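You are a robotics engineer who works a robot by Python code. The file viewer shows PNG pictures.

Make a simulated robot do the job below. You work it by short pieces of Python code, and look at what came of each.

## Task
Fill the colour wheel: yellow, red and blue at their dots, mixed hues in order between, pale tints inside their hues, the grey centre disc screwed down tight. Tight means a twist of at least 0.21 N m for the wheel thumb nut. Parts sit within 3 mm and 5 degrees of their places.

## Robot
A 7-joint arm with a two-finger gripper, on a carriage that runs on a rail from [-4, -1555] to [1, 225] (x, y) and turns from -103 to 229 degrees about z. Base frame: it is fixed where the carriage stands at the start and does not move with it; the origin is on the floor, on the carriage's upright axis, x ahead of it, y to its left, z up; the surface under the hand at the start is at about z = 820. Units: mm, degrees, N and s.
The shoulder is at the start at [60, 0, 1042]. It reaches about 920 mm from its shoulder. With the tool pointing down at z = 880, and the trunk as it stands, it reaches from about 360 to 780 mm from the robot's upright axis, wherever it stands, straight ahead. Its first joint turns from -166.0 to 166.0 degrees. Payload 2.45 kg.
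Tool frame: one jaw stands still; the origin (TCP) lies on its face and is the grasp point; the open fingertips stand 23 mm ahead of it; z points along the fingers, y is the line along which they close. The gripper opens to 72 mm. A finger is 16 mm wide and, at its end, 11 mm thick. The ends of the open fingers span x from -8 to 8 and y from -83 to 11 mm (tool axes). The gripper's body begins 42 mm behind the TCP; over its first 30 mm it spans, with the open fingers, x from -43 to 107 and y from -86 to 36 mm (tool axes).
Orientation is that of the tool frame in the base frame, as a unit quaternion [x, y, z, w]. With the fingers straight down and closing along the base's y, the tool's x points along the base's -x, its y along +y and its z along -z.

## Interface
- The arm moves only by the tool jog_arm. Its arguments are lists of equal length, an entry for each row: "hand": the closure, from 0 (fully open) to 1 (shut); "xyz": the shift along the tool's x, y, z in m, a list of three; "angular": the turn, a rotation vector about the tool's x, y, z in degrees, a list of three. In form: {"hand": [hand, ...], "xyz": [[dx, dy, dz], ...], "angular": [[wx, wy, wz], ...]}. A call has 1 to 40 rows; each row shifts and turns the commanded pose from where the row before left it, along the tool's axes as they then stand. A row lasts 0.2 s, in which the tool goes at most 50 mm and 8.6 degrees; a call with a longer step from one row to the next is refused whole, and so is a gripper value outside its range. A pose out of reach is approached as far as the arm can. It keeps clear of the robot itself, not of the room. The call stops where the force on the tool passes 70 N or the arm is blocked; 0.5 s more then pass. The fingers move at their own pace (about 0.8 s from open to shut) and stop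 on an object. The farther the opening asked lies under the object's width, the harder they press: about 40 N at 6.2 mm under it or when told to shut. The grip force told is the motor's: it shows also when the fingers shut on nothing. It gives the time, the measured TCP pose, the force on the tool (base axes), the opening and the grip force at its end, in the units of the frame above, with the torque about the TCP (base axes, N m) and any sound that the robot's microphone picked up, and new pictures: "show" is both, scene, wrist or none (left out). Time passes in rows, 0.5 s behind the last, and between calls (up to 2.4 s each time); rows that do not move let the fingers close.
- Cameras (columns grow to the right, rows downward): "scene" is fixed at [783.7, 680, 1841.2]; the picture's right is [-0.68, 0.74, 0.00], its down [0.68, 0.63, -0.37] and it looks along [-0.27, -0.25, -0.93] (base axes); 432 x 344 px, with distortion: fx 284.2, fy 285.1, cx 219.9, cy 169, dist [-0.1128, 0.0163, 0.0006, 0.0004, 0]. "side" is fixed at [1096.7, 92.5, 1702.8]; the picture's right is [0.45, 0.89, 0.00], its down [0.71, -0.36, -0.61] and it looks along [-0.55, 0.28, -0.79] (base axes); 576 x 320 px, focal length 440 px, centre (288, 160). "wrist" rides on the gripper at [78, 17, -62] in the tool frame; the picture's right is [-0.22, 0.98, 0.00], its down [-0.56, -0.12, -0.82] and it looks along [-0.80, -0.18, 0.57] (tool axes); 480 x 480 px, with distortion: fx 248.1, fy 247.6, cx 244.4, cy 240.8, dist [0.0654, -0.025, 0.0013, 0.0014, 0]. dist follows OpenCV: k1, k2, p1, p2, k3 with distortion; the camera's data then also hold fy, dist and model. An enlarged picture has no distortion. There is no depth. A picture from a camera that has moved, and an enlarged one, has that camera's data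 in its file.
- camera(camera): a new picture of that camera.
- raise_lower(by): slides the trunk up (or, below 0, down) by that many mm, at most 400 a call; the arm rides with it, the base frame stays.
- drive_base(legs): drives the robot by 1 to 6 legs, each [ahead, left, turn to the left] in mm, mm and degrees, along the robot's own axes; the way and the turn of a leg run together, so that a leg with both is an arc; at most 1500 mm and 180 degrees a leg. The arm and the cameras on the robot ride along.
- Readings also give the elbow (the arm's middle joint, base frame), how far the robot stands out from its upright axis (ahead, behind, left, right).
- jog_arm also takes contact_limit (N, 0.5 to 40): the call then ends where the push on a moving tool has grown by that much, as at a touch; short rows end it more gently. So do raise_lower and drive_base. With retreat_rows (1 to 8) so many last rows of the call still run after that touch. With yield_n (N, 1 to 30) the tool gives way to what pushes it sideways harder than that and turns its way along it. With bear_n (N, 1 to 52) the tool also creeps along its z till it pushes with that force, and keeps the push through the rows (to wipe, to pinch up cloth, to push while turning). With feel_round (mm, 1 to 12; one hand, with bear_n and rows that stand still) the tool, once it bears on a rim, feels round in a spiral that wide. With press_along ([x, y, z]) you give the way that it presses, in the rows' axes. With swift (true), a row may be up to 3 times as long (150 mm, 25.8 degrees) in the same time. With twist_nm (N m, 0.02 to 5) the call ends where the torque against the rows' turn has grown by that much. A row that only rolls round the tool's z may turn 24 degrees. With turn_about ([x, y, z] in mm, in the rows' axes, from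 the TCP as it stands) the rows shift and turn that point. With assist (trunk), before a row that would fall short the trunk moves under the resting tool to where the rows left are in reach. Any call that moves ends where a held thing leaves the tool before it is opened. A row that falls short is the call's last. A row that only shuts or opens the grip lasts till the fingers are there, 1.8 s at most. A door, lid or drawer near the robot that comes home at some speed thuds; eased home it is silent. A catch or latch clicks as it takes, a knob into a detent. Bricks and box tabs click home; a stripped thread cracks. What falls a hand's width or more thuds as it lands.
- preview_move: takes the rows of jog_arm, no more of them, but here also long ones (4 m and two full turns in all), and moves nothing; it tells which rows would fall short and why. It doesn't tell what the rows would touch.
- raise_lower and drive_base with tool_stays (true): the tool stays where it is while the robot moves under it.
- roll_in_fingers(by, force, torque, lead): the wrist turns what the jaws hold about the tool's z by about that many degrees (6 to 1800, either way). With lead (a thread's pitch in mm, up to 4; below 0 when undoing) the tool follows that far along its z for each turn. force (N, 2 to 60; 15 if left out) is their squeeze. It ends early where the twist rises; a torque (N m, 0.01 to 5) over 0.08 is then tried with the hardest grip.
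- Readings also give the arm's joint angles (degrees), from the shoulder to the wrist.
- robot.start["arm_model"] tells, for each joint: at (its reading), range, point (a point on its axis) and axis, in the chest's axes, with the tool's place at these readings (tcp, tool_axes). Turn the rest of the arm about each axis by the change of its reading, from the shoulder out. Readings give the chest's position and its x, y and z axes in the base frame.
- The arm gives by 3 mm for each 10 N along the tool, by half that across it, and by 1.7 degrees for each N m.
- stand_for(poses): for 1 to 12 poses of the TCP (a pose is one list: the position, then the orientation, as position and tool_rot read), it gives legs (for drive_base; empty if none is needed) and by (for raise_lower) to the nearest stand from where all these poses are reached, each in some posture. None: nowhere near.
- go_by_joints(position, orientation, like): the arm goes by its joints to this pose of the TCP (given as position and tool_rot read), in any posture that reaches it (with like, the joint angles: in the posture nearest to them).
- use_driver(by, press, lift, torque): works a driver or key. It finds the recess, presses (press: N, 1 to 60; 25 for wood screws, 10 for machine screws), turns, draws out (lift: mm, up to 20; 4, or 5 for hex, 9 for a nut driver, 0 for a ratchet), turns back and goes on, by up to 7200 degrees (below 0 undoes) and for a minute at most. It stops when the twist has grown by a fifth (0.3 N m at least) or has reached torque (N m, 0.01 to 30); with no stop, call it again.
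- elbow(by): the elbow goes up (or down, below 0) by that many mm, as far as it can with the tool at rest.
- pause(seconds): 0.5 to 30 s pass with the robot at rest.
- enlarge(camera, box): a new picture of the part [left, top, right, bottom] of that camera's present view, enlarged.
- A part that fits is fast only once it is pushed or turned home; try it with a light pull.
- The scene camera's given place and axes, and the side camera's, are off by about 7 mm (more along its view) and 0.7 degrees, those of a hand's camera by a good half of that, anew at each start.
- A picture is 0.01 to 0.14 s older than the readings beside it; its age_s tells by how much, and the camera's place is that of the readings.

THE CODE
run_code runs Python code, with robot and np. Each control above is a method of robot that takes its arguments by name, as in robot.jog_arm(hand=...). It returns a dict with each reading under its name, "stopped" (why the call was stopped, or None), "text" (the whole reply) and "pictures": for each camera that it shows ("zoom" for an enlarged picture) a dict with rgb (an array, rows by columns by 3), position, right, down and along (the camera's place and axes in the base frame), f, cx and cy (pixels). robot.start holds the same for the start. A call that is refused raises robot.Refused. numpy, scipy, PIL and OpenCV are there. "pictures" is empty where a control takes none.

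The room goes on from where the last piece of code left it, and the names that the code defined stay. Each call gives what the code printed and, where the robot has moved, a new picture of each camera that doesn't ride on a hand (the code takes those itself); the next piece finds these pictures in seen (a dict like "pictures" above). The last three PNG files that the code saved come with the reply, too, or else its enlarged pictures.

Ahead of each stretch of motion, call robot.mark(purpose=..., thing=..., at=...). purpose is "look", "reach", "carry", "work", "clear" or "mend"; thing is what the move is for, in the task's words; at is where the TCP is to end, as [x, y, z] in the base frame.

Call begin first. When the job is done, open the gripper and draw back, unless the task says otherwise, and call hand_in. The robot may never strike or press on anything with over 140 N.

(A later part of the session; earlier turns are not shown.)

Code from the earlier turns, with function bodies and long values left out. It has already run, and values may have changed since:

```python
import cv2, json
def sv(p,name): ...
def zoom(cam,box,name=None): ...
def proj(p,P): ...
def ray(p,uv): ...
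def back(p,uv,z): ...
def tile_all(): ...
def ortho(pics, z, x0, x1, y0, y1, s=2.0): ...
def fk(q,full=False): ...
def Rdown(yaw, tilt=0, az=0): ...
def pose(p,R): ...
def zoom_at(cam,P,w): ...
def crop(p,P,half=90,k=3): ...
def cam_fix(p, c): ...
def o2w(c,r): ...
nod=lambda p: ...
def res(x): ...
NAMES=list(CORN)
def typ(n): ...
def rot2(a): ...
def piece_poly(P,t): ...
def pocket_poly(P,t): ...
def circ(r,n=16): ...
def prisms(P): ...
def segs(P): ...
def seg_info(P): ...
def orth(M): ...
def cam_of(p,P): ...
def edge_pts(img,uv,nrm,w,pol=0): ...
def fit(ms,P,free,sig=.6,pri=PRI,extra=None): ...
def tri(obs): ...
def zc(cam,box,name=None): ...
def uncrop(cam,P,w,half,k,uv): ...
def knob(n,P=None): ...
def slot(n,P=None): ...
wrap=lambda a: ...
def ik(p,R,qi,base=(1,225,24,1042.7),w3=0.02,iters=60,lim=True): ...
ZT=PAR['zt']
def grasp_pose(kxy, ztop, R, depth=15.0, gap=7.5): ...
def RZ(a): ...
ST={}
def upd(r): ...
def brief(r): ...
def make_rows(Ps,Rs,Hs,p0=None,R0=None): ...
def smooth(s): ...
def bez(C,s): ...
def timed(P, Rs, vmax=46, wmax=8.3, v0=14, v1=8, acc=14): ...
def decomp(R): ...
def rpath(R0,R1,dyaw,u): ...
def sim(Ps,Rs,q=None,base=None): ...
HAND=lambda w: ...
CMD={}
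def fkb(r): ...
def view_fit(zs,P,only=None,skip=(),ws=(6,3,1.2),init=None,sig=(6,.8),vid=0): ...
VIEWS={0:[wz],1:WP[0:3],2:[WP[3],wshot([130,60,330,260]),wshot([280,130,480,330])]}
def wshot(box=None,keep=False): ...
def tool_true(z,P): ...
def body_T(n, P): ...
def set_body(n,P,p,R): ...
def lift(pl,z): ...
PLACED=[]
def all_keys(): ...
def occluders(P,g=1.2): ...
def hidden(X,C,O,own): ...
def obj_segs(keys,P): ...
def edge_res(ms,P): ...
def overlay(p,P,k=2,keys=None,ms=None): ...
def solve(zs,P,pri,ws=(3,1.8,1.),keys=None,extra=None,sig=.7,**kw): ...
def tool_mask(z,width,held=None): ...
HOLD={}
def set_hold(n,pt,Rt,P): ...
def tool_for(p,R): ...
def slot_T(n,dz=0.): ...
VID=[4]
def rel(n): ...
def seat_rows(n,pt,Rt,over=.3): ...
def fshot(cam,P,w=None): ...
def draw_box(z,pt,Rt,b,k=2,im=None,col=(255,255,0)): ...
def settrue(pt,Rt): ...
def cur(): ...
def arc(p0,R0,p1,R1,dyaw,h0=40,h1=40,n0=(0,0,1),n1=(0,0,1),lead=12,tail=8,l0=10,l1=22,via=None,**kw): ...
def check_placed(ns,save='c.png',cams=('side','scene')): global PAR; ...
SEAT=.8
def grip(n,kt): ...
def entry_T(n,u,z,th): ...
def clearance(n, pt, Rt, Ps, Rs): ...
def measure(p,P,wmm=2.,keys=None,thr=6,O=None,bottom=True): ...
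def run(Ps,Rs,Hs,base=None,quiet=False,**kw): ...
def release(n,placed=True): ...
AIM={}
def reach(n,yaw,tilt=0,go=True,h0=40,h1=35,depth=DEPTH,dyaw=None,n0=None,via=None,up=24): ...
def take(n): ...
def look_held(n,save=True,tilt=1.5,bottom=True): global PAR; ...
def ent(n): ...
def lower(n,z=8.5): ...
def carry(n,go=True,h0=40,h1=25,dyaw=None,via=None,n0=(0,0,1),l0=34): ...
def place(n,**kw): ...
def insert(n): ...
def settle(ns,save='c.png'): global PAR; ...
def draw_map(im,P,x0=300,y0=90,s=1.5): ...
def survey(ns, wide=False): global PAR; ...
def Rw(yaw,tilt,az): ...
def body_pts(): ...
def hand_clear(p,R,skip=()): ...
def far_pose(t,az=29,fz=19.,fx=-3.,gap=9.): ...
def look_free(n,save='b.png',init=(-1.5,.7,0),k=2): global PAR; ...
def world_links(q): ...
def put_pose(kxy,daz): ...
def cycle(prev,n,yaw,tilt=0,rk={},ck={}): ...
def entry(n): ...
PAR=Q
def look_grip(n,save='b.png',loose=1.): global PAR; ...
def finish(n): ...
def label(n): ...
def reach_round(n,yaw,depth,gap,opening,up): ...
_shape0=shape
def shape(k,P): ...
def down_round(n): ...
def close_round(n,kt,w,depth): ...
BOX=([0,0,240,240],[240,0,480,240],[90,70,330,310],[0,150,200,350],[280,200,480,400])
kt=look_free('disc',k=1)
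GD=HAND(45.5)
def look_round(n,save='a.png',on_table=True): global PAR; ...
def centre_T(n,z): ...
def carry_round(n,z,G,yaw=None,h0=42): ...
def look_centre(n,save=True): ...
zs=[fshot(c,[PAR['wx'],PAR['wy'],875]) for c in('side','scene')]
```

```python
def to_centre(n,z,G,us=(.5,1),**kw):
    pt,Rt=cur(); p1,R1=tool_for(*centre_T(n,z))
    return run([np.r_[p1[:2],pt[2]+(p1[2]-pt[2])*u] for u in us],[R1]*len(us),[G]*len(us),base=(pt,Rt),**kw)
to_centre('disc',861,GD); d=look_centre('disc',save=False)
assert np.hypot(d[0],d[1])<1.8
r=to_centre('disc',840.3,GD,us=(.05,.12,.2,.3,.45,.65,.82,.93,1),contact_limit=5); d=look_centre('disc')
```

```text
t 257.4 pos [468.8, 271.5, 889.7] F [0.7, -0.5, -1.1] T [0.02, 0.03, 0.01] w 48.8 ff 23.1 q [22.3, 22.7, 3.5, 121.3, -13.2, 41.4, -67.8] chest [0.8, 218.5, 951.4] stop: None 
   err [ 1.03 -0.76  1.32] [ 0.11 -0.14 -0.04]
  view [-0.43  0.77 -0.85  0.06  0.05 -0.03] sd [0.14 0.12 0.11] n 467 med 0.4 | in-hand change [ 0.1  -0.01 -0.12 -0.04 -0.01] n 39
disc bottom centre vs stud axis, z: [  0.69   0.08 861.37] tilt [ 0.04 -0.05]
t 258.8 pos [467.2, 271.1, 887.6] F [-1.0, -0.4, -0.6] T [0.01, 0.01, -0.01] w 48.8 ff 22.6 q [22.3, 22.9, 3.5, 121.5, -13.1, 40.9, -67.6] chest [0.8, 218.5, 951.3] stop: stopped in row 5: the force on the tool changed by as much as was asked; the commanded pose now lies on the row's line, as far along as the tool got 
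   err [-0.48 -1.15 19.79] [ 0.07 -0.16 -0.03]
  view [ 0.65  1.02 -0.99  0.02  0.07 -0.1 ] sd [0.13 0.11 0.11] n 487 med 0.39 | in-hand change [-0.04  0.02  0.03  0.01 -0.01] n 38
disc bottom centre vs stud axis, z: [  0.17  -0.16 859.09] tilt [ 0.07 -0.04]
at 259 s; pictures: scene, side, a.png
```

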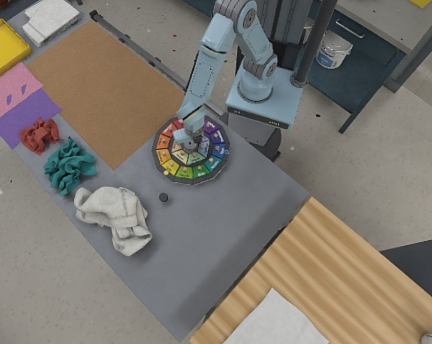

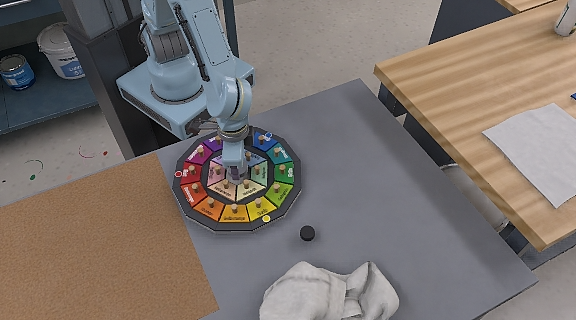

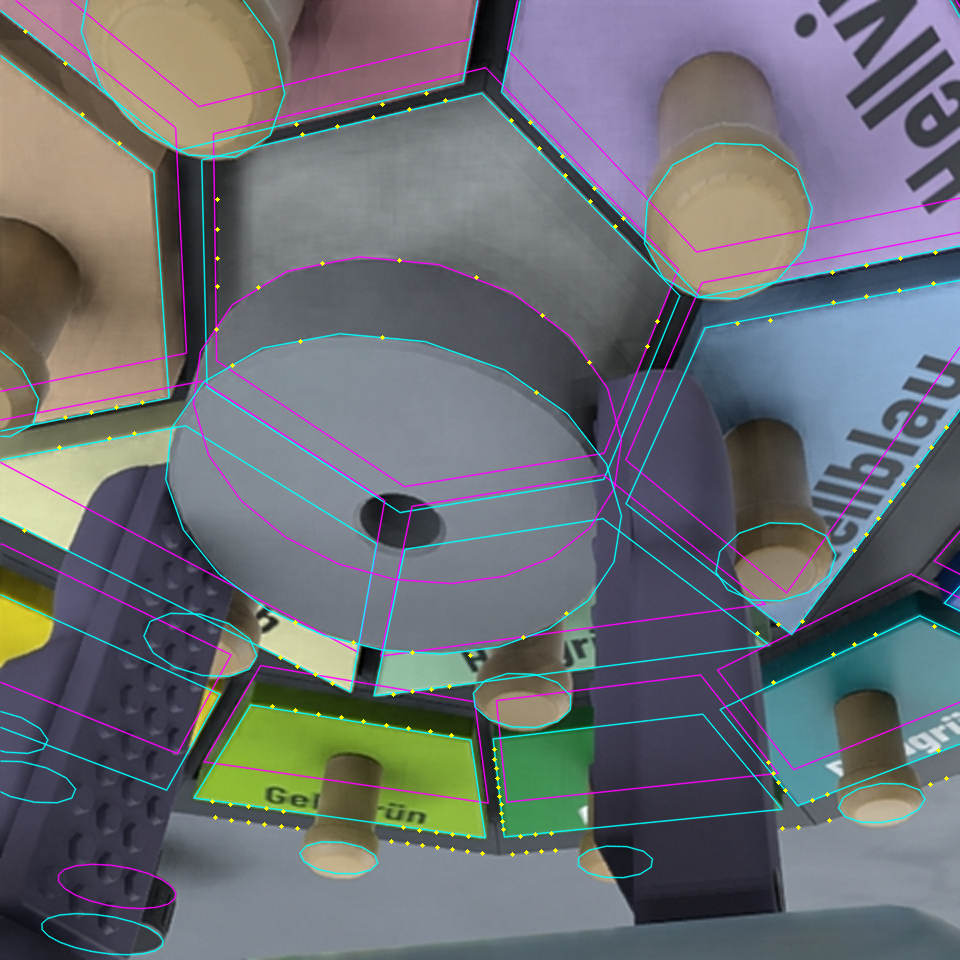

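```python
zs=[fshot(c,[PAR['wx'],PAR['wy'],865]) for c in('scene','side')]
pri={f'disc.{k}':(PAR[f'disc.{k}'],s_) for k,s_ in dict(x=1,y=1,z=.5).items()}
Q,sd,ms=solve(zs[:1],PAR,pri,keys=['disc','hole'],ws=(1.2,.8)); print({k:(round(Q[k]-PAR[k],2),round(float(sd[k]),2)) for k in pri})
sv(crop(dict(cam_of(zs[0],PAR),rgb=overlay(zs[0],PAR,1,keys=[])if False else zs[0]['rgb']),[PAR['wx'],PAR['wy'],871],60,6),'a.png')
robot.mark(purpose='work',thing='grey centre disc',at=tool_for(*centre_T('disc',839))[0].tolist())
r=upd(robot.jog_arm(hand=[GD]*3,xyz=[[0,0,0]]*3,angular=[[0,0,0]]*3,bear_n=6,feel_round=3)); print(r['text'])
d=look_centre('disc',save=False); sv(overlay(VIEWS[VID[0]][2],PAR,2,keys=['disc','hole','stud']),'b.png')
```

```text
{'disc.x': (0.36, 0.71), 'disc.y': (0.3, 0.72), 'disc.z': (-0.06, 0.5)}
time_s: 261.7
position: [468.6, 269.8, 877.3]
tool_rot: [-0.526, 0.85, -0.005, 0.005]
contact_force: [-0.8, 0.8, 0.3]
mean force: [-1.22, 0.49, 2.63]
torque: [0.02, 0.04, -0.01]
width: 48.8
finger_force: 22.9
joint angles: [22.2, 23.9, 3.3, 122.3, -12.7, 38.4, -66.6]
elbow: [253.7, 250.5, 1306.8]
joints allow a turn about the tool's z of: [360.0, -150.0]
the tool went since the first touch: [-0.2, -0.3, -10.1]
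trunk travel left (down, up): [-434.0, 156.0]
robot x, y, heading: [3.3, 218.7, 23.8]
stands out: [516.0, 912.0, 248.0, 1863.0]
chest position: [0.8, 218.5, 951.3]
chest axes: [[0.9161, 0.401, 0.0], [-0.401, 0.9161, 0.0], [0.0, 0.0, 1.0]]
stopped in row 3: it sank and bears again, or is held from two sides; the commanded pose is now the measured one
  view [-1.16  1.72 -1.11  0.03  0.06 -0.08] sd [0.12 0.11 0.1 ] n 377 med 0.35 | in-hand change [ 0.03  0.01  0.01 -0.03  0.01] n 39
disc bottom centre vs stud axis, z: [ -0.06  -0.79 848.86] tilt [-0.04 -0.41]
at 262 s; pictures: scene, side, a.png, b.png
```

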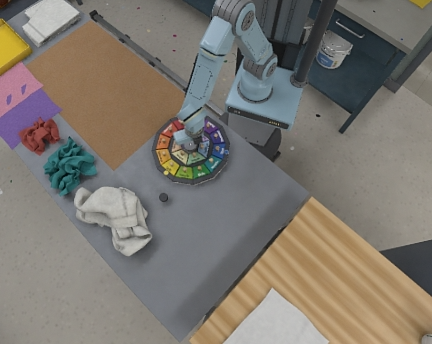

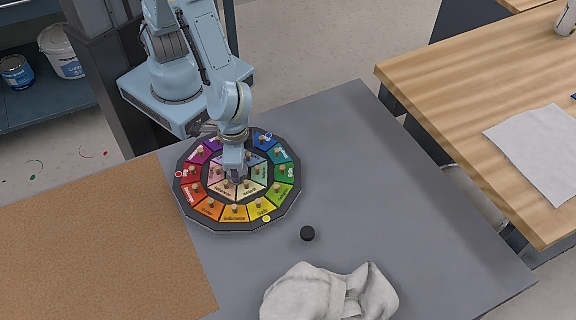

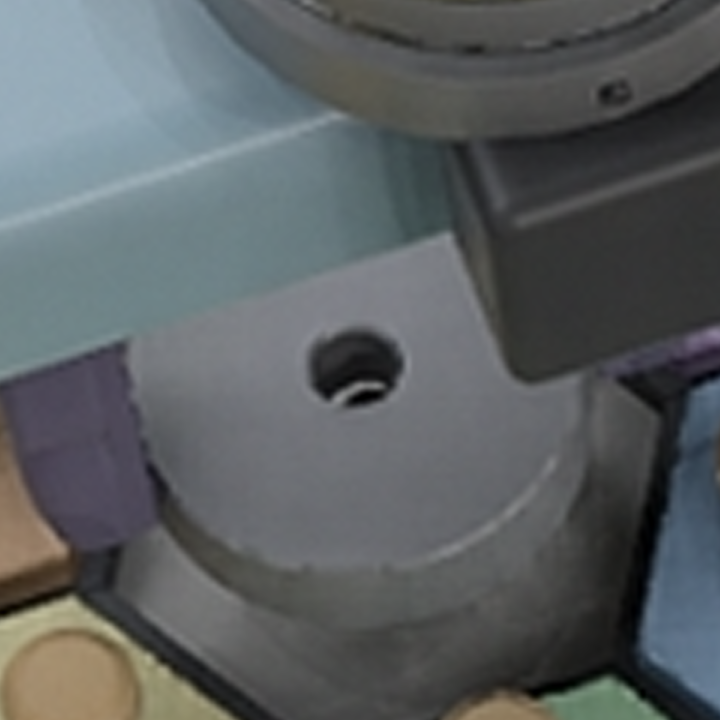

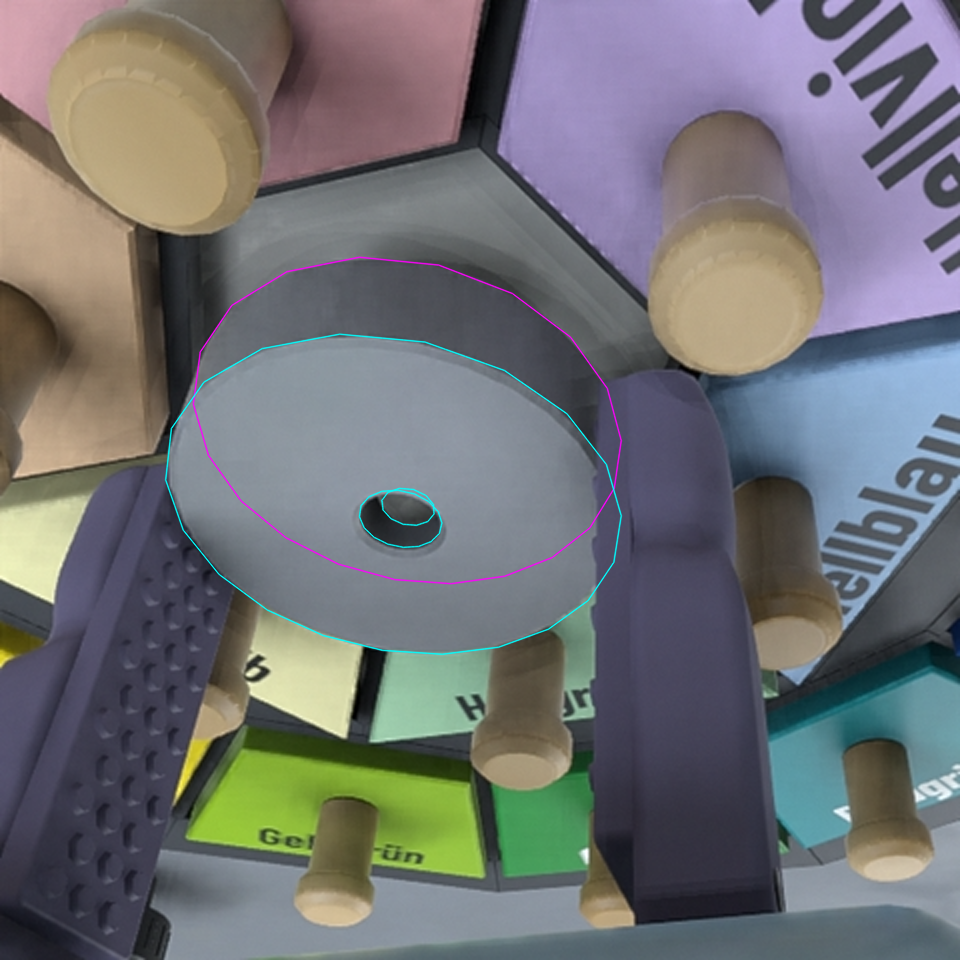

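```python
pt,Rt=cur(); dz=d[2]-840.3; Ps=[pt+[0,.4,-dz*u] for u in(.3,.6,.85,1)]
robot.mark(purpose='carry',thing='grey centre disc',at=Ps[-1].tolist())
r=run(Ps,[Rdown(63.7)]*4,[GD]*4,base=(pt,Rt),contact_limit=8); d=look_centre('disc',save=False); sv(overlay(VIEWS[VID[0]][2],PAR,2,keys=['disc','hole','stud']),'b.png')
```

```text
t 262.7 pos [468.8, 269.8, 877.2] F [-0.8, -0.2, -0.1] T [0.0, 0.01, 0.03] w 48.8 ff 23.0 q [22.3, 24.2, 3.5, 121.8, -12.9, 39.6, -67.1] chest [0.8, 218.5, 951.3] stop: stopped in row 3: the force on the tool changed by as much as was asked; the commanded pose now lies on the row's line, as far along as the tool got 
   err [ 1.35 -2.09  9.59] [-0.16  0.04 -0.1 ]
  view [-0.97  1.64 -1.09 -0.01  0.07 -0.  ] sd [0.12 0.1  0.1 ] n 390 med 0.42 | in-hand change [ 0.09  0.05  0.11 -0.    0.  ] n 39
disc bottom centre vs stud axis, z: [ -0.06  -0.76 848.51] tilt [0.02 0.41]
at 263 s; pictures: scene, side, b.png
```

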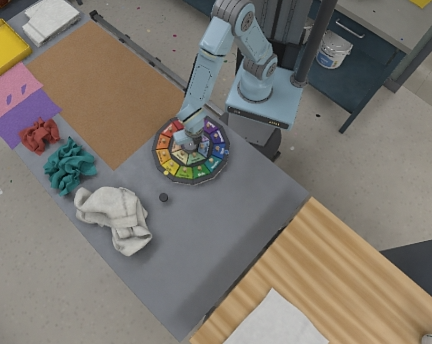

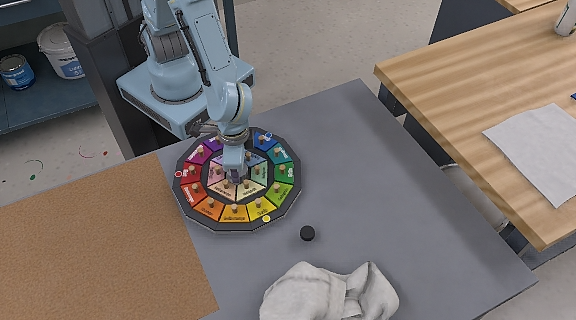

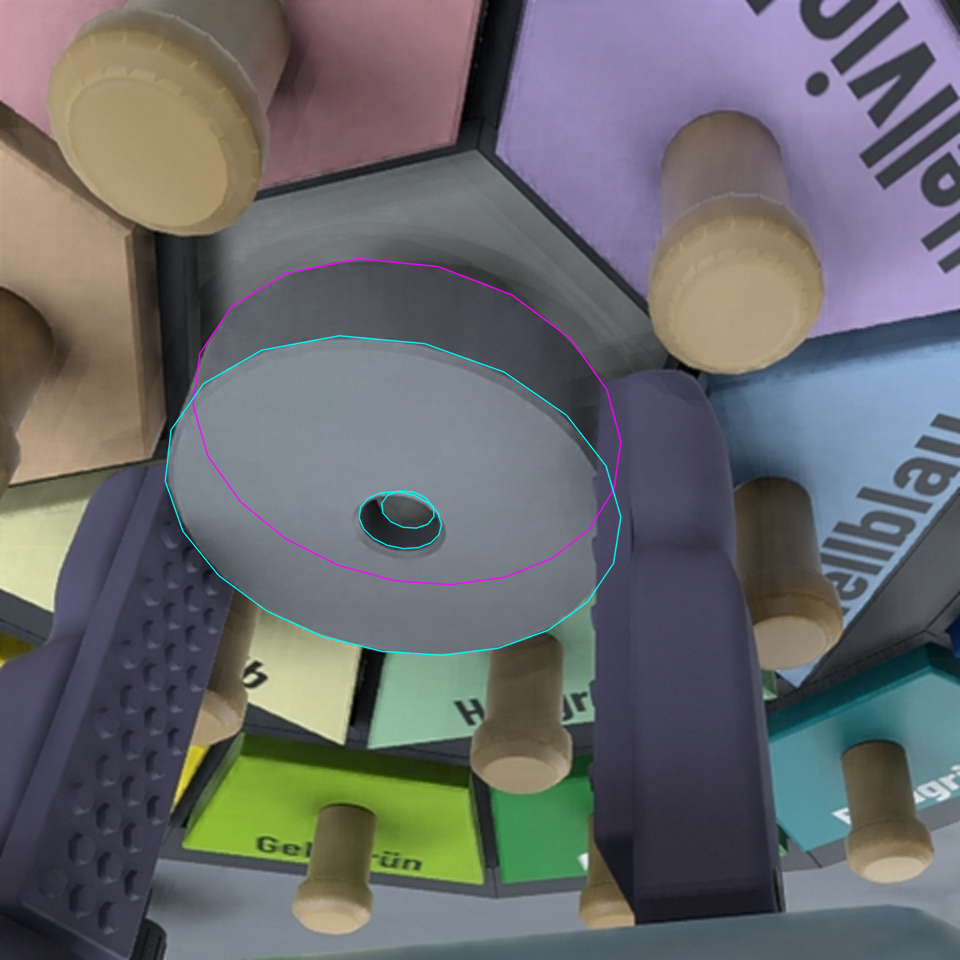

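```python
zs=[fshot(c,[PAR['wx'],PAR['wy'],860]) for c in('side','scene')]
sv(cv2.resize(zs[0]['rgb'],None,fx=2,fy=2,interpolation=cv2.INTER_CUBIC),'a.png'); sv(cv2.resize(zs[1]['rgb'][70:280,90:340],None,fx=4,fy=4,interpolation=cv2.INTER_CUBIC),'b.png')
pt,Rt=cur()
for m in NAMES:
    if typ(m)=='T': print(m,(Rt.T@(np.r_[knob(m),866.2]-pt)).round(1))
q=cam_of(VIEWS[[v for v in VIEWS if VIEWS[v][0].get('t')==247.8][0]][2],PAR)
c=crop(q,[PAR['wx'],PAR['wy'],846],70,6); sv(c,'c.png'); print(q['f']/((np.array([PAR['wx'],PAR['wy'],846])-q['position'])@q['along'])*6)
```

```text
Hellgruen [-48.2 -24.2   9.7]
Hellrot [ 45.3 -23.9   9.9]
Hellorange [ 22.4 -64.4   9.7]
Hellgelb [-24.8 -64.8   9.7]
Hellblau [-24.6  16.6   9.8]
Hellviolett [22.4 16.5  9.9]
26.544017532925608
at 263 s; pictures: a.png, b.png, c.png
```

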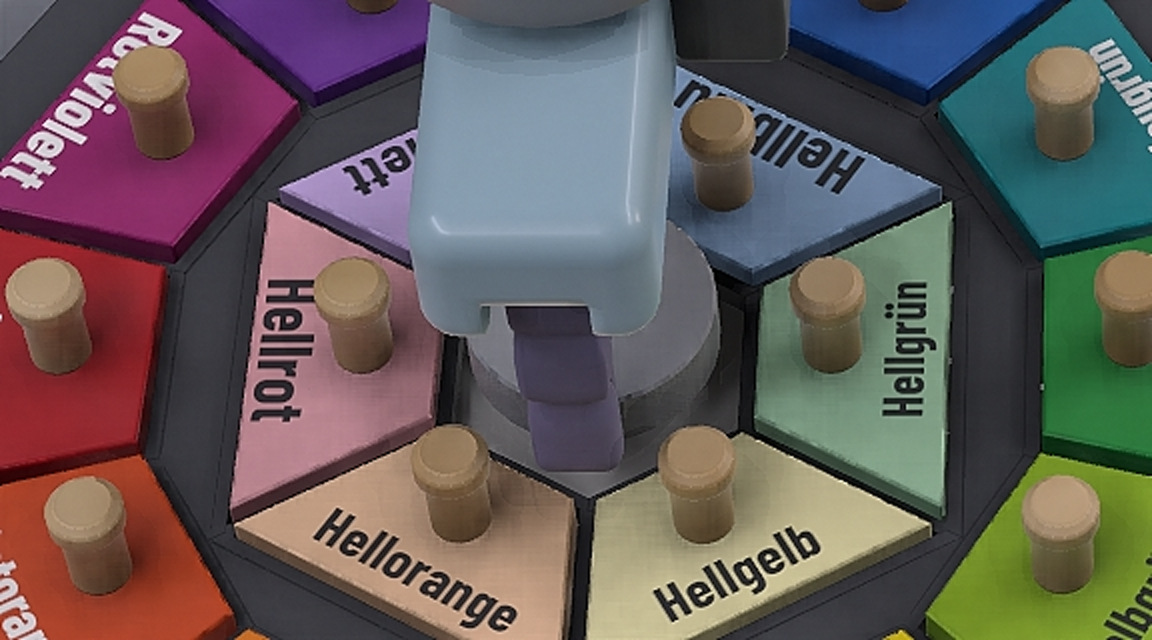

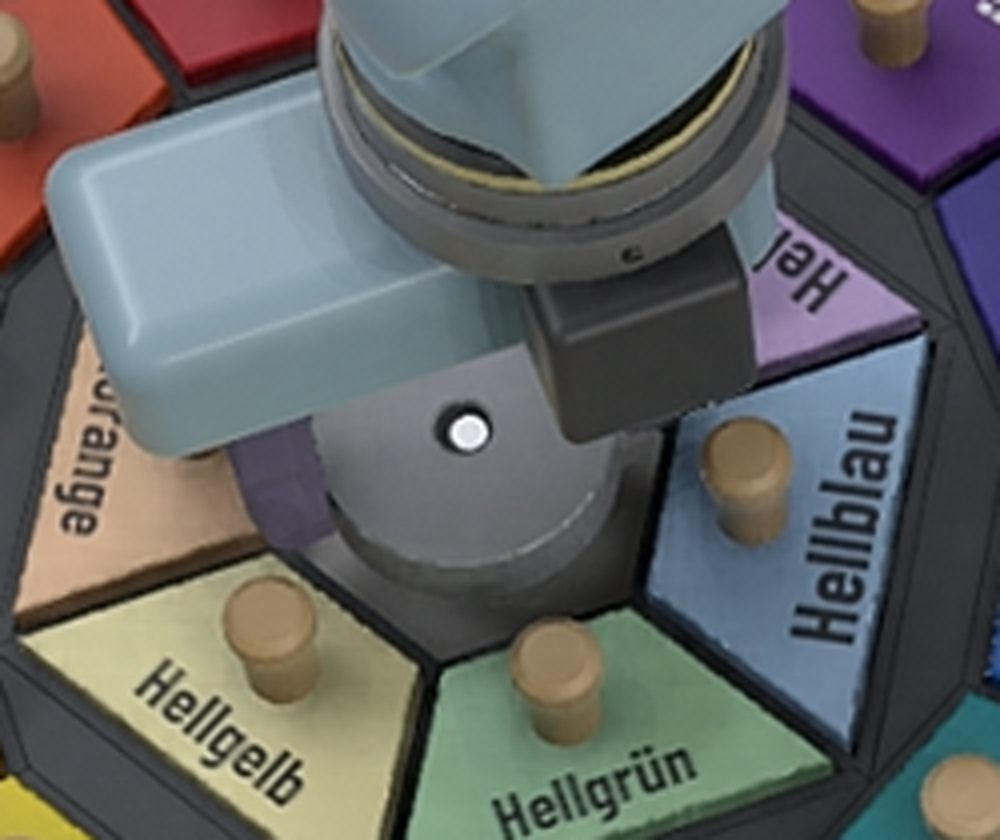

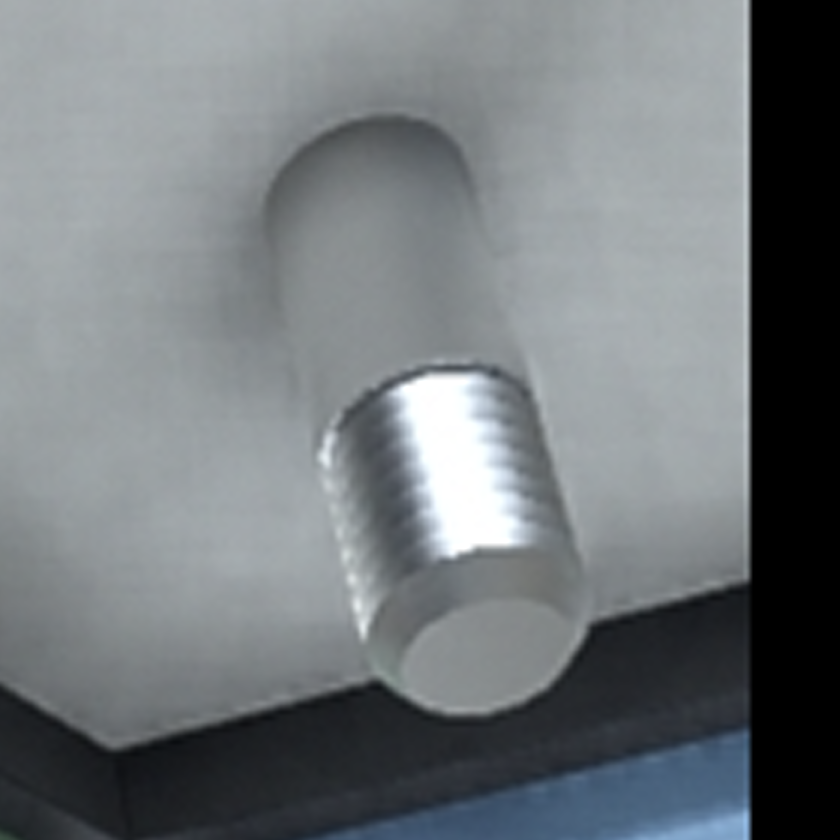

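```python
robot.mark(purpose='work',thing='grey centre disc',at=tool_for(*centre_T('disc',839))[0].tolist())
r=upd(robot.jog_arm(hand=[GD]*3,xyz=[[0,0,0]]*3,angular=[[0,0,0]]*3,bear_n=6,feel_round=1.5)); print(r['text'])
d=look_centre('disc',save=False); sv(overlay(VIEWS[VID[0]][2],PAR,2,keys=['disc','hole','stud']),'b.png')
```

```text
time_s: 280.7
position: [467.2, 270.7, 868.9]
tool_rot: [-0.525, 0.851, -0.002, 0.004]
contact_force: [3.8, -1.8, 4.0]
mean force: [-0.22, 0.68, 5.45]
torque: [-0.04, -0.04, 0.07]
width: 48.5
finger_force: 21.9
joint angles: [22.5, 24.8, 3.7, 123.0, -12.7, 36.9, -65.6]
elbow: [260.2, 250.8, 1301.2]
joints allow a turn about the tool's z of: [360.0, -150.0]
the tool went since the first touch: [-1.7, -0.1, 0.1]
trunk travel left (down, up): [-434.0, 156.0]
robot x, y, heading: [3.3, 218.7, 23.8]
stands out: [515.0, 912.0, 248.0, 1863.0]
chest position: [0.8, 218.4, 951.3]
chest axes: [[0.9161, 0.401, 0.0], [-0.401, 0.9161, 0.0001], [0.0001, -0.0001, 1.0]]
  view [-1.06  0.74 -1.11  0.1   0.08 -0.  ] sd [0.16 0.15 0.12] n 320 med 0.47 | in-hand change [-0.05  0.63  0.38  0.16 -0.28] n 33
disc bottom centre vs stud axis, z: [ -1.56  -0.08 840.9 ] tilt [ 0.17 -0.43]
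at 281 s; pictures: scene, side, b.png
```

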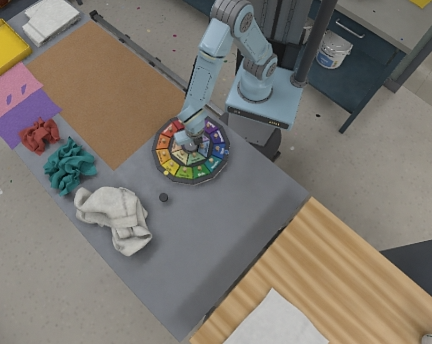

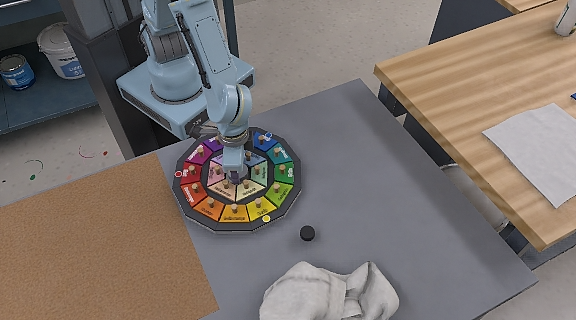

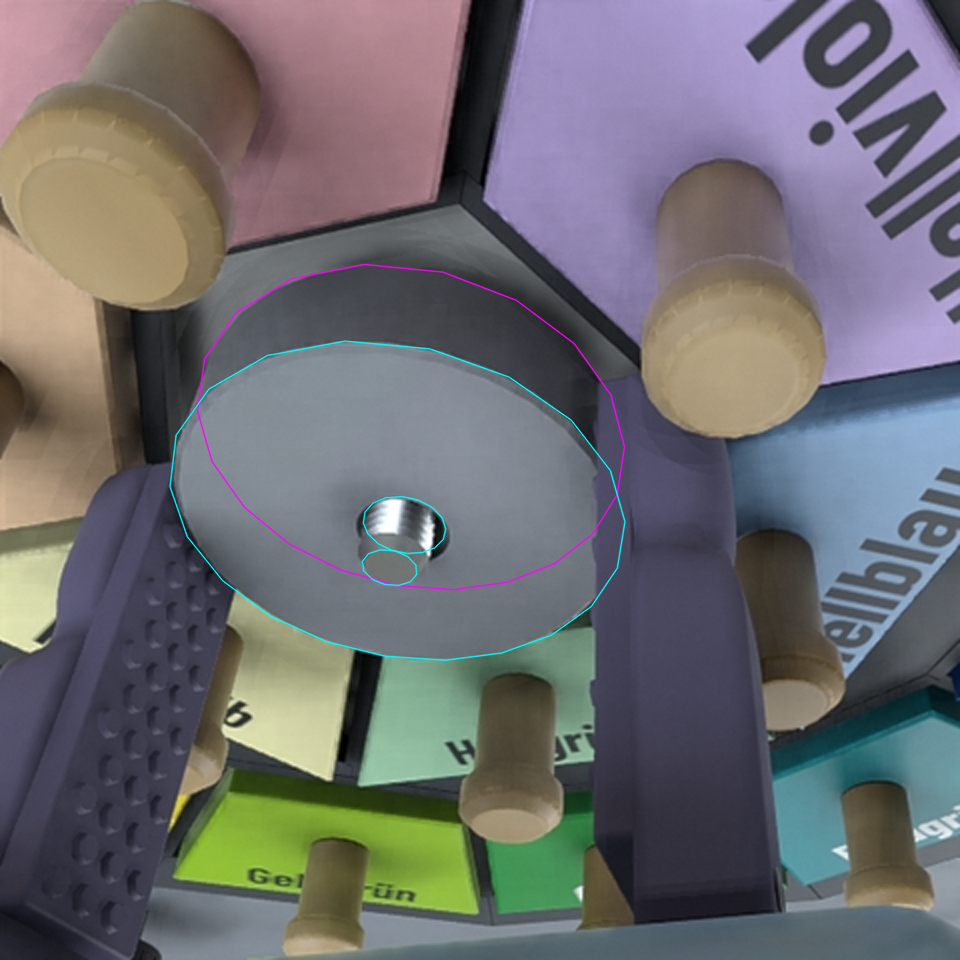

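```python
print({k:round(v,2) for k,v in PAR.items() if not k.startswith('v') and k.split('.')[0] not in NAMES})
pt,Rt=ST['p'].copy(),ST['R'].copy()
robot.mark(purpose='clear',thing=label('disc'),at=(pt+[0,0,30]).tolist())
a=pt+[1.2,0,.6]; b=a+Rt@[0,1.2,0]+[0,0,.3]
Ps=[a,a,a,b,b+[0,0,8],b+[0,0,20],b+[0,0,32]]; Hs=[GD]+[HAND(56)]*6
r=run(Ps,[Rt]*len(Ps),Hs,base=(pt,Rt)); print(r['text'])
zs=[wshot(list(b_)) for b_ in BOX]; z1=wshot(); sv(z1['rgb'],'a.png')
z2=fshot('side',np.r_[489.6,262,845]); sv(z2['rgb'],'b.png'); z3=fshot('scene',np.r_[489.6,262,845]); sv(z3['rgb'],'c.png')
```

```text
{'wx': 489.58, 'wy': 262.02, 'wa': 3.67, 'zt': 820.62, 'hf': 18.58, 'dp': 5.7, 'a0': 28.41, 'a1': 31.45, 'a2': 70.3, 'a3': 88.32, 'a4': 133.15, 'wh': 1.51, 'th': 9.38, 'H.d': 21.65, 'H.w': 27.3, 'T.d': 18.68, 'T.w': 26.76, 'H.k': -3.96, 'T.k': -3.85, 'hk': 22.53, 'rk': 7.45, 'disc.x': 488.02, 'disc.y': 261.94, 'disc.r': 24.76, 'disc.h': 12.3, 'nut.x': 705.04, 'nut.y': 335.7, 'nut.r': 15.84, 'nut.h': 26.5, 'side.0': -1.06, 'side.1': -4.46, 'side.2': -8.01, 'side.3': 0.24, 'side.4': -0.04, 'side.5': 0.15, 'scene.0': 0.09, 'scene.1': 0.6, 'scene.2': 7.29, 'scene.3': 0.31, 'scene.4': 0.37, 'scene.5': 0.17, 'wrist.0': 0.0, 'wrist.1': 0.0, 'wrist.2': 0.0, 'wrist.3': -0.12, 'wrist.4': 0.01, 'wrist.5': -0.05, 'disc.z': 20.27, 'disc.rx': 0.17, 'disc.ry': -0.43, 'nut.z': 0.0, 'nut.rx': 0.0, 'nut.ry': 0.0, 'disc.a': -0.33, 'nut.a': 0.0, 'a5': 151.71, 'rdot': 8.66, 'adot': 142.45, 'nut.b': 12.05, 'hole.r': 4.55, 'stud.r': 2.95, 'stud.z': 858.0}
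t 282.7 pos [468.1, 272.8, 897.9] F [0.0, 0.0, 0.3] T [-0.04, -0.01, -0.04] w 55.7 ff 0.0 q [22.6, 21.7, 4.1, 120.9, -14.0, 43.6, -67.4] chest [0.8, 218.6, 951.3] stop: None 
   err [ 0.77  1.56 -3.89] [-0.24  0.39 -0.16]
time_s: 282.7
position: [468.1, 272.8, 897.9]
tool_rot: [-0.524, 0.852, -0.002, 0.0]
contact_force: [0.0, 0.0, 0.3]
torque: [-0.04, -0.01, -0.04]
width: 55.7
finger_force: 0.0
joint angles: [22.6, 21.7, 4.1, 120.9, -14.0, 43.6, -67.4]
elbow: [240.7, 246.2, 1313.1]
joints allow a turn about the tool's z of: [360.0, -140.0]
trunk travel left (down, up): [-434.0, 156.0]
robot x, y, heading: [3.3, 218.7, 23.8]
stands out: [516.0, 912.0, 248.0, 1863.0]
chest position: [0.8, 218.6, 951.3]
chest axes: [[0.9161, 0.4011, -0.0001], [-0.4011, 0.9161, 0.0], [0.0, 0.0, 1.0]]
at 283 s; pictures: scene, side, a.png, b.png, c.png
```

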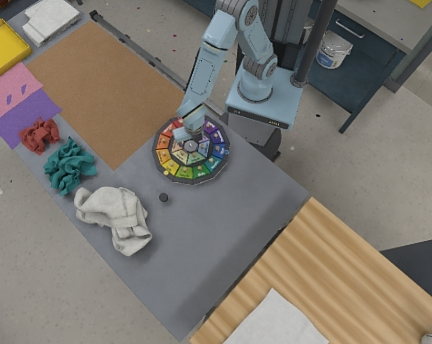

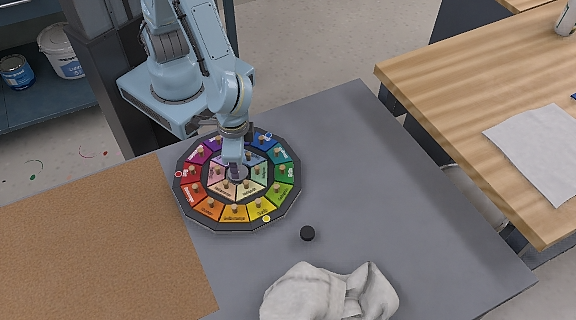

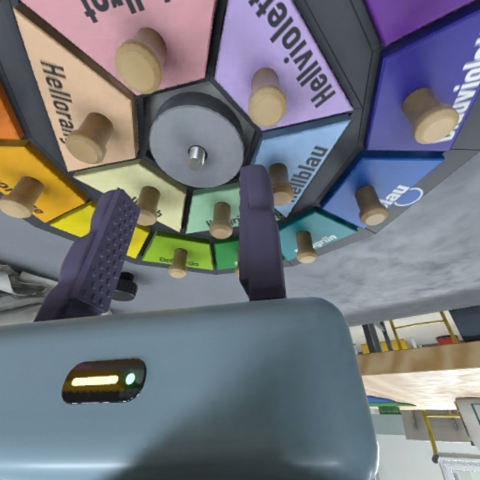

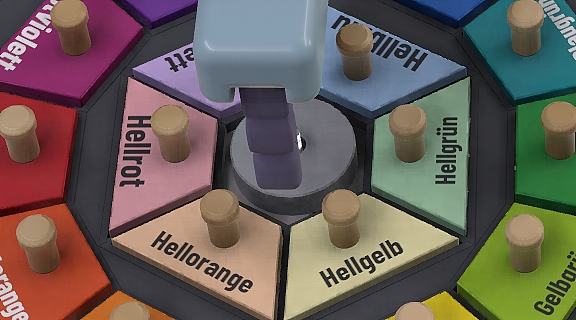

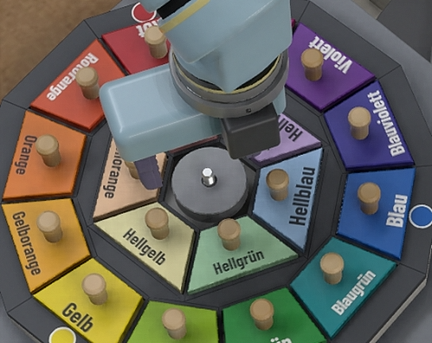

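```python
HOLD.clear()
sv(zs[2]['rgb'],'a.png'); print(BOX)
z4=wshot([130,80,270,220]); sv(z4['rgb'],'b.png')
z5=fshot('side',np.r_[489.6,262,845],48); sv(z5['rgb'],'c.png')
```

```text
([0, 0, 240, 240], [240, 0, 480, 240], [90, 70, 330, 310], [0, 150, 200, 350], [280, 200, 480, 400])
at 283 s; pictures: a.png, b.png, c.png
```

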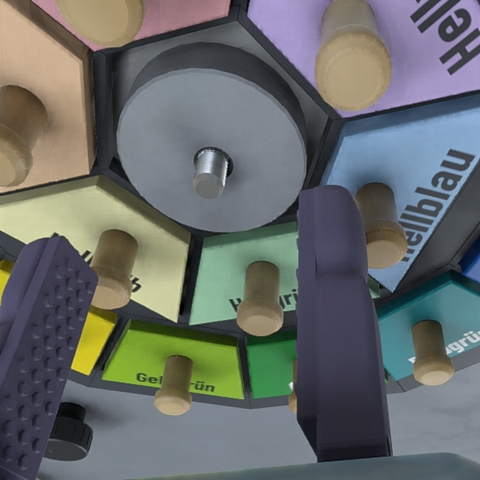

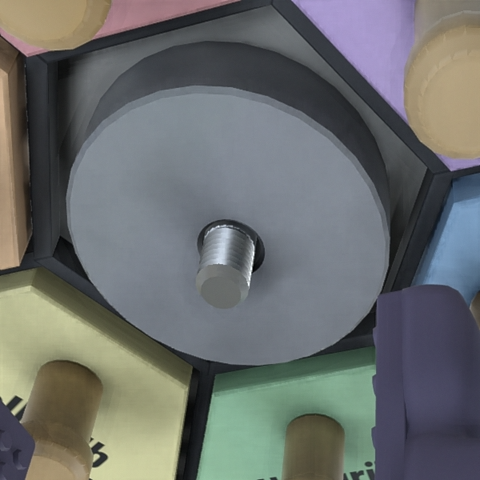

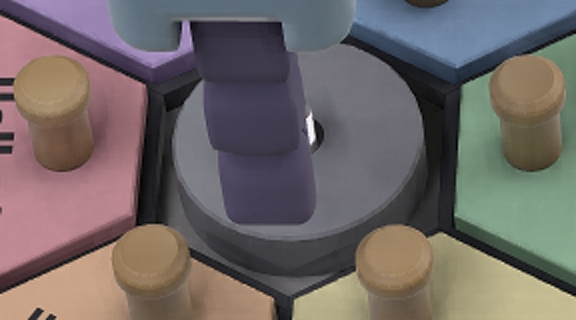

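```python
VID[0]+=1; v=VID[0]; zs=[wshot(list(b)) for b in BOX]
for z in zs: z['id']=v
print(PLACED)
Q=dict(PAR); Q.update({'disc.x':489.2,'disc.y':262.3,'disc.z':13.7,'disc.rx':0,'disc.ry':0})
pri={f'v{v}.{i}':((-1.1,.6,0,0,0,0)[i],1.5 if i<3 else .12) for i in range(6)}; Q.update({k:pri[k][0] for k in pri})
Q,sd,ms=solve(zs,Q,pri,keys=[k for k in all_keys() if k[0]!='k' and k not in('nut','disc')],ws=(3,1.8,.9))
print('view',np.array([Q[k] for k in pri]))
zf=[fshot('side',np.r_[489.6,262,845]),fshot('scene',np.r_[489.6,262,845])]
pr2={'disc.x':(489.2,2),'disc.y':(262.3,2),'disc.z':(13.7,3),'disc.rx':(0,2),'disc.ry':(0,2)}
Q,sd2,ms2=solve(zs+zf,Q,pr2,keys=['disc'],ws=(3,1.5,.8))
print({k:round(Q[k],2) for k in pr2},sd2,[len(m['i']) for m in ms2])
sv(overlay(zs[2],Q,2,ms=ms2),'a.png'); sv(overlay(zf[0],Q,2,keys=['disc'],ms=ms2),'b.png'); sv(overlay(zf[1],Q,2,keys=['disc'],ms=ms2),'c.png')
Qd=Q; print(PAR['hf']-PAR['dp'],SEAT)
```

```text
['Gelb', 'Rot', 'Blau', 'Gelbgruen', 'Rotviolett', 'Orange', 'Gruen', 'Gelborange', 'Blaugruen', 'Blauviolett', 'Violett', 'Rotorange', 'Hellrot', 'Hellorange', 'Hellviolett', 'Hellblau', 'Hellgruen', 'Hellgelb']
view [-1.13  0.41 -0.08  0.12  0.01 -0.01]
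{'disc.x': 489.26, 'disc.y': 262.4, 'disc.z': 13.67, 'disc.rx': 0.33, 'disc.ry': -0.37} {'disc.x': np.float64(0.16714799536686673), 'disc.y': np.float64(0.13130972428893856), 'disc.z': np.float64(0.21914725954326972), 'disc.rx': np.float64(0.7287372929349651), 'disc.ry': np.float64(0.6107125055177042)} [20, 2, 23, 5, 13, 14]
12.876555010673858 0.8
at 283 s; pictures: a.png, b.png, c.png
```

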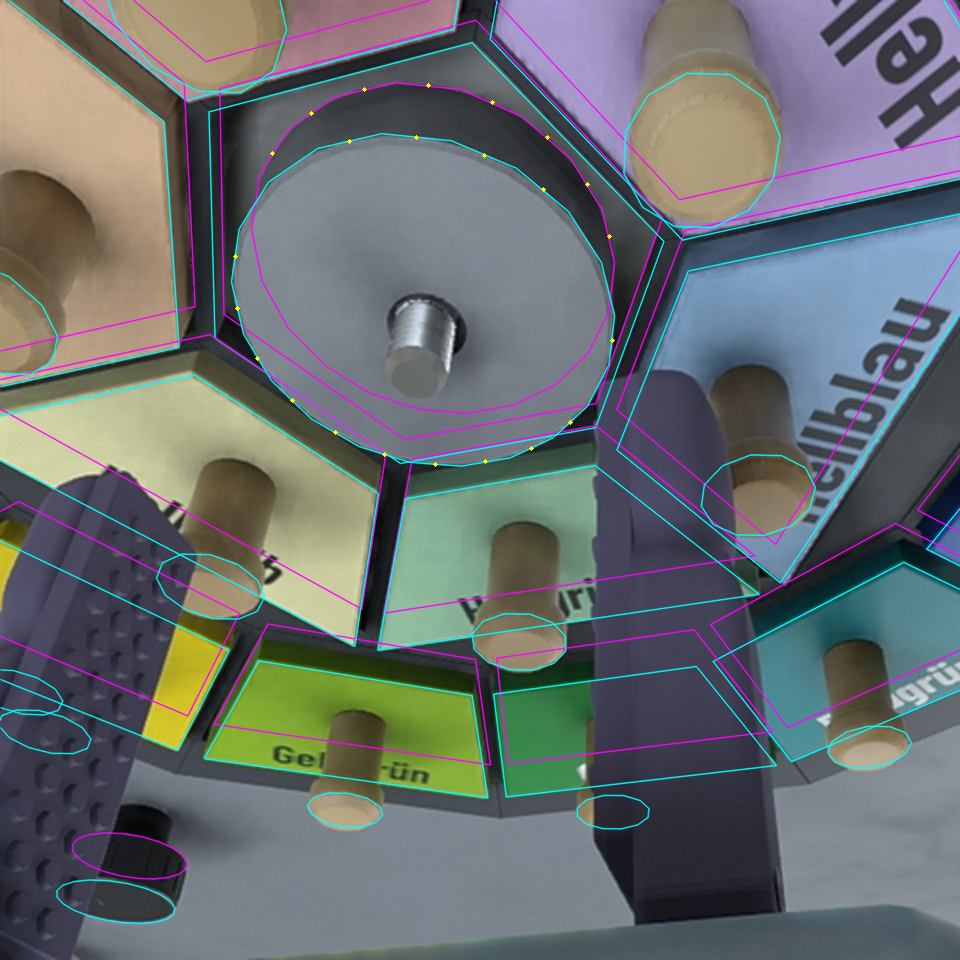

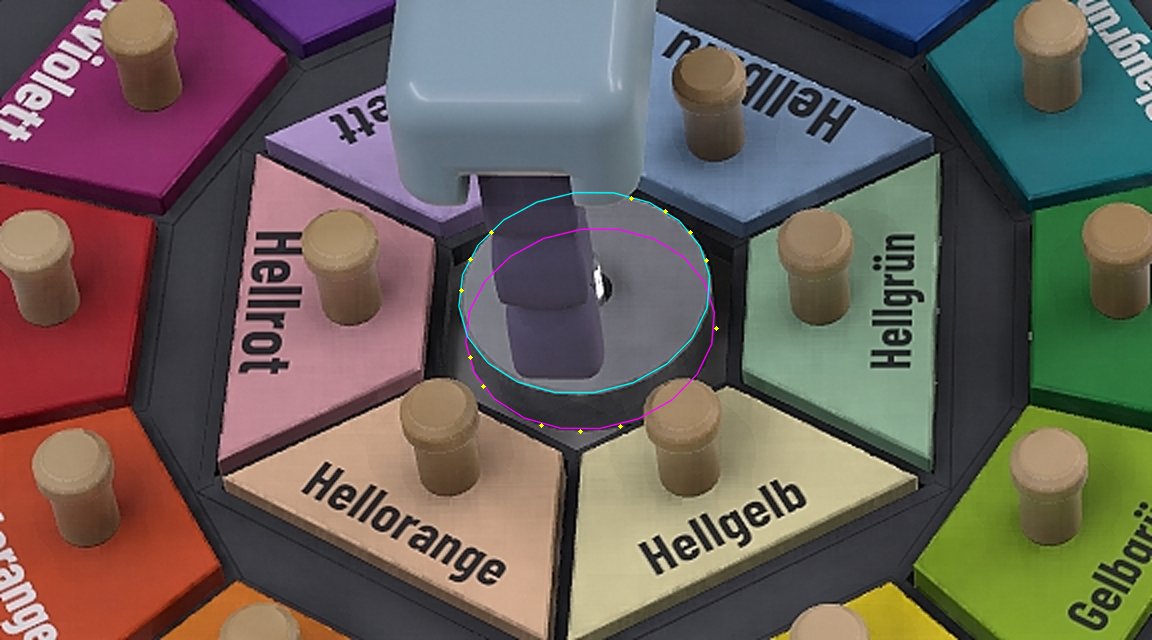

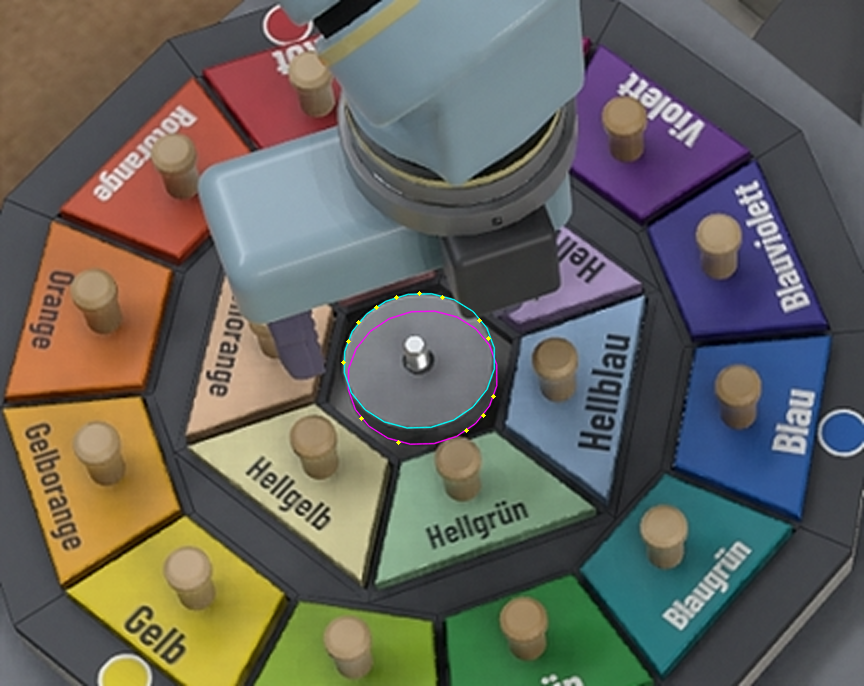

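```python
PAR=Qd; VIEWS[v]=zs; pt,Rt=tool_true(zs[0],PAR); settrue(pt,Rt)
z=wshot([160,120,230,190]); z['id']=v
q=cam_of(z,PAR); im=cv2.resize(z['rgb'],None,fx=2,fy=2,interpolation=cv2.INTER_CUBIC)
sv(im,'a.png'); im2=im.copy()
for zz,rr,col in((858.5,2.95,(0,255,255)),(857.3,4,(255,255,0)),(847,4,(255,0,255))):
    X=lift(circ(rr,40)+[PAR['wx'],PAR['wy']],zz); uv=(proj(q,X)+.5)*2-.5; cv2.polylines(im2,[(uv*16).astype(np.int32)],True,col,1,cv2.LINE_AA,4)
sv(im2,'b.png')
zn=fshot('side',np.r_[705,335.7,835],54); sv(overlay(zn,PAR,1,keys=['nut']),'c.png')
ZS=z
```

```text
at 283 s; pictures: a.png, b.png, c.png
```

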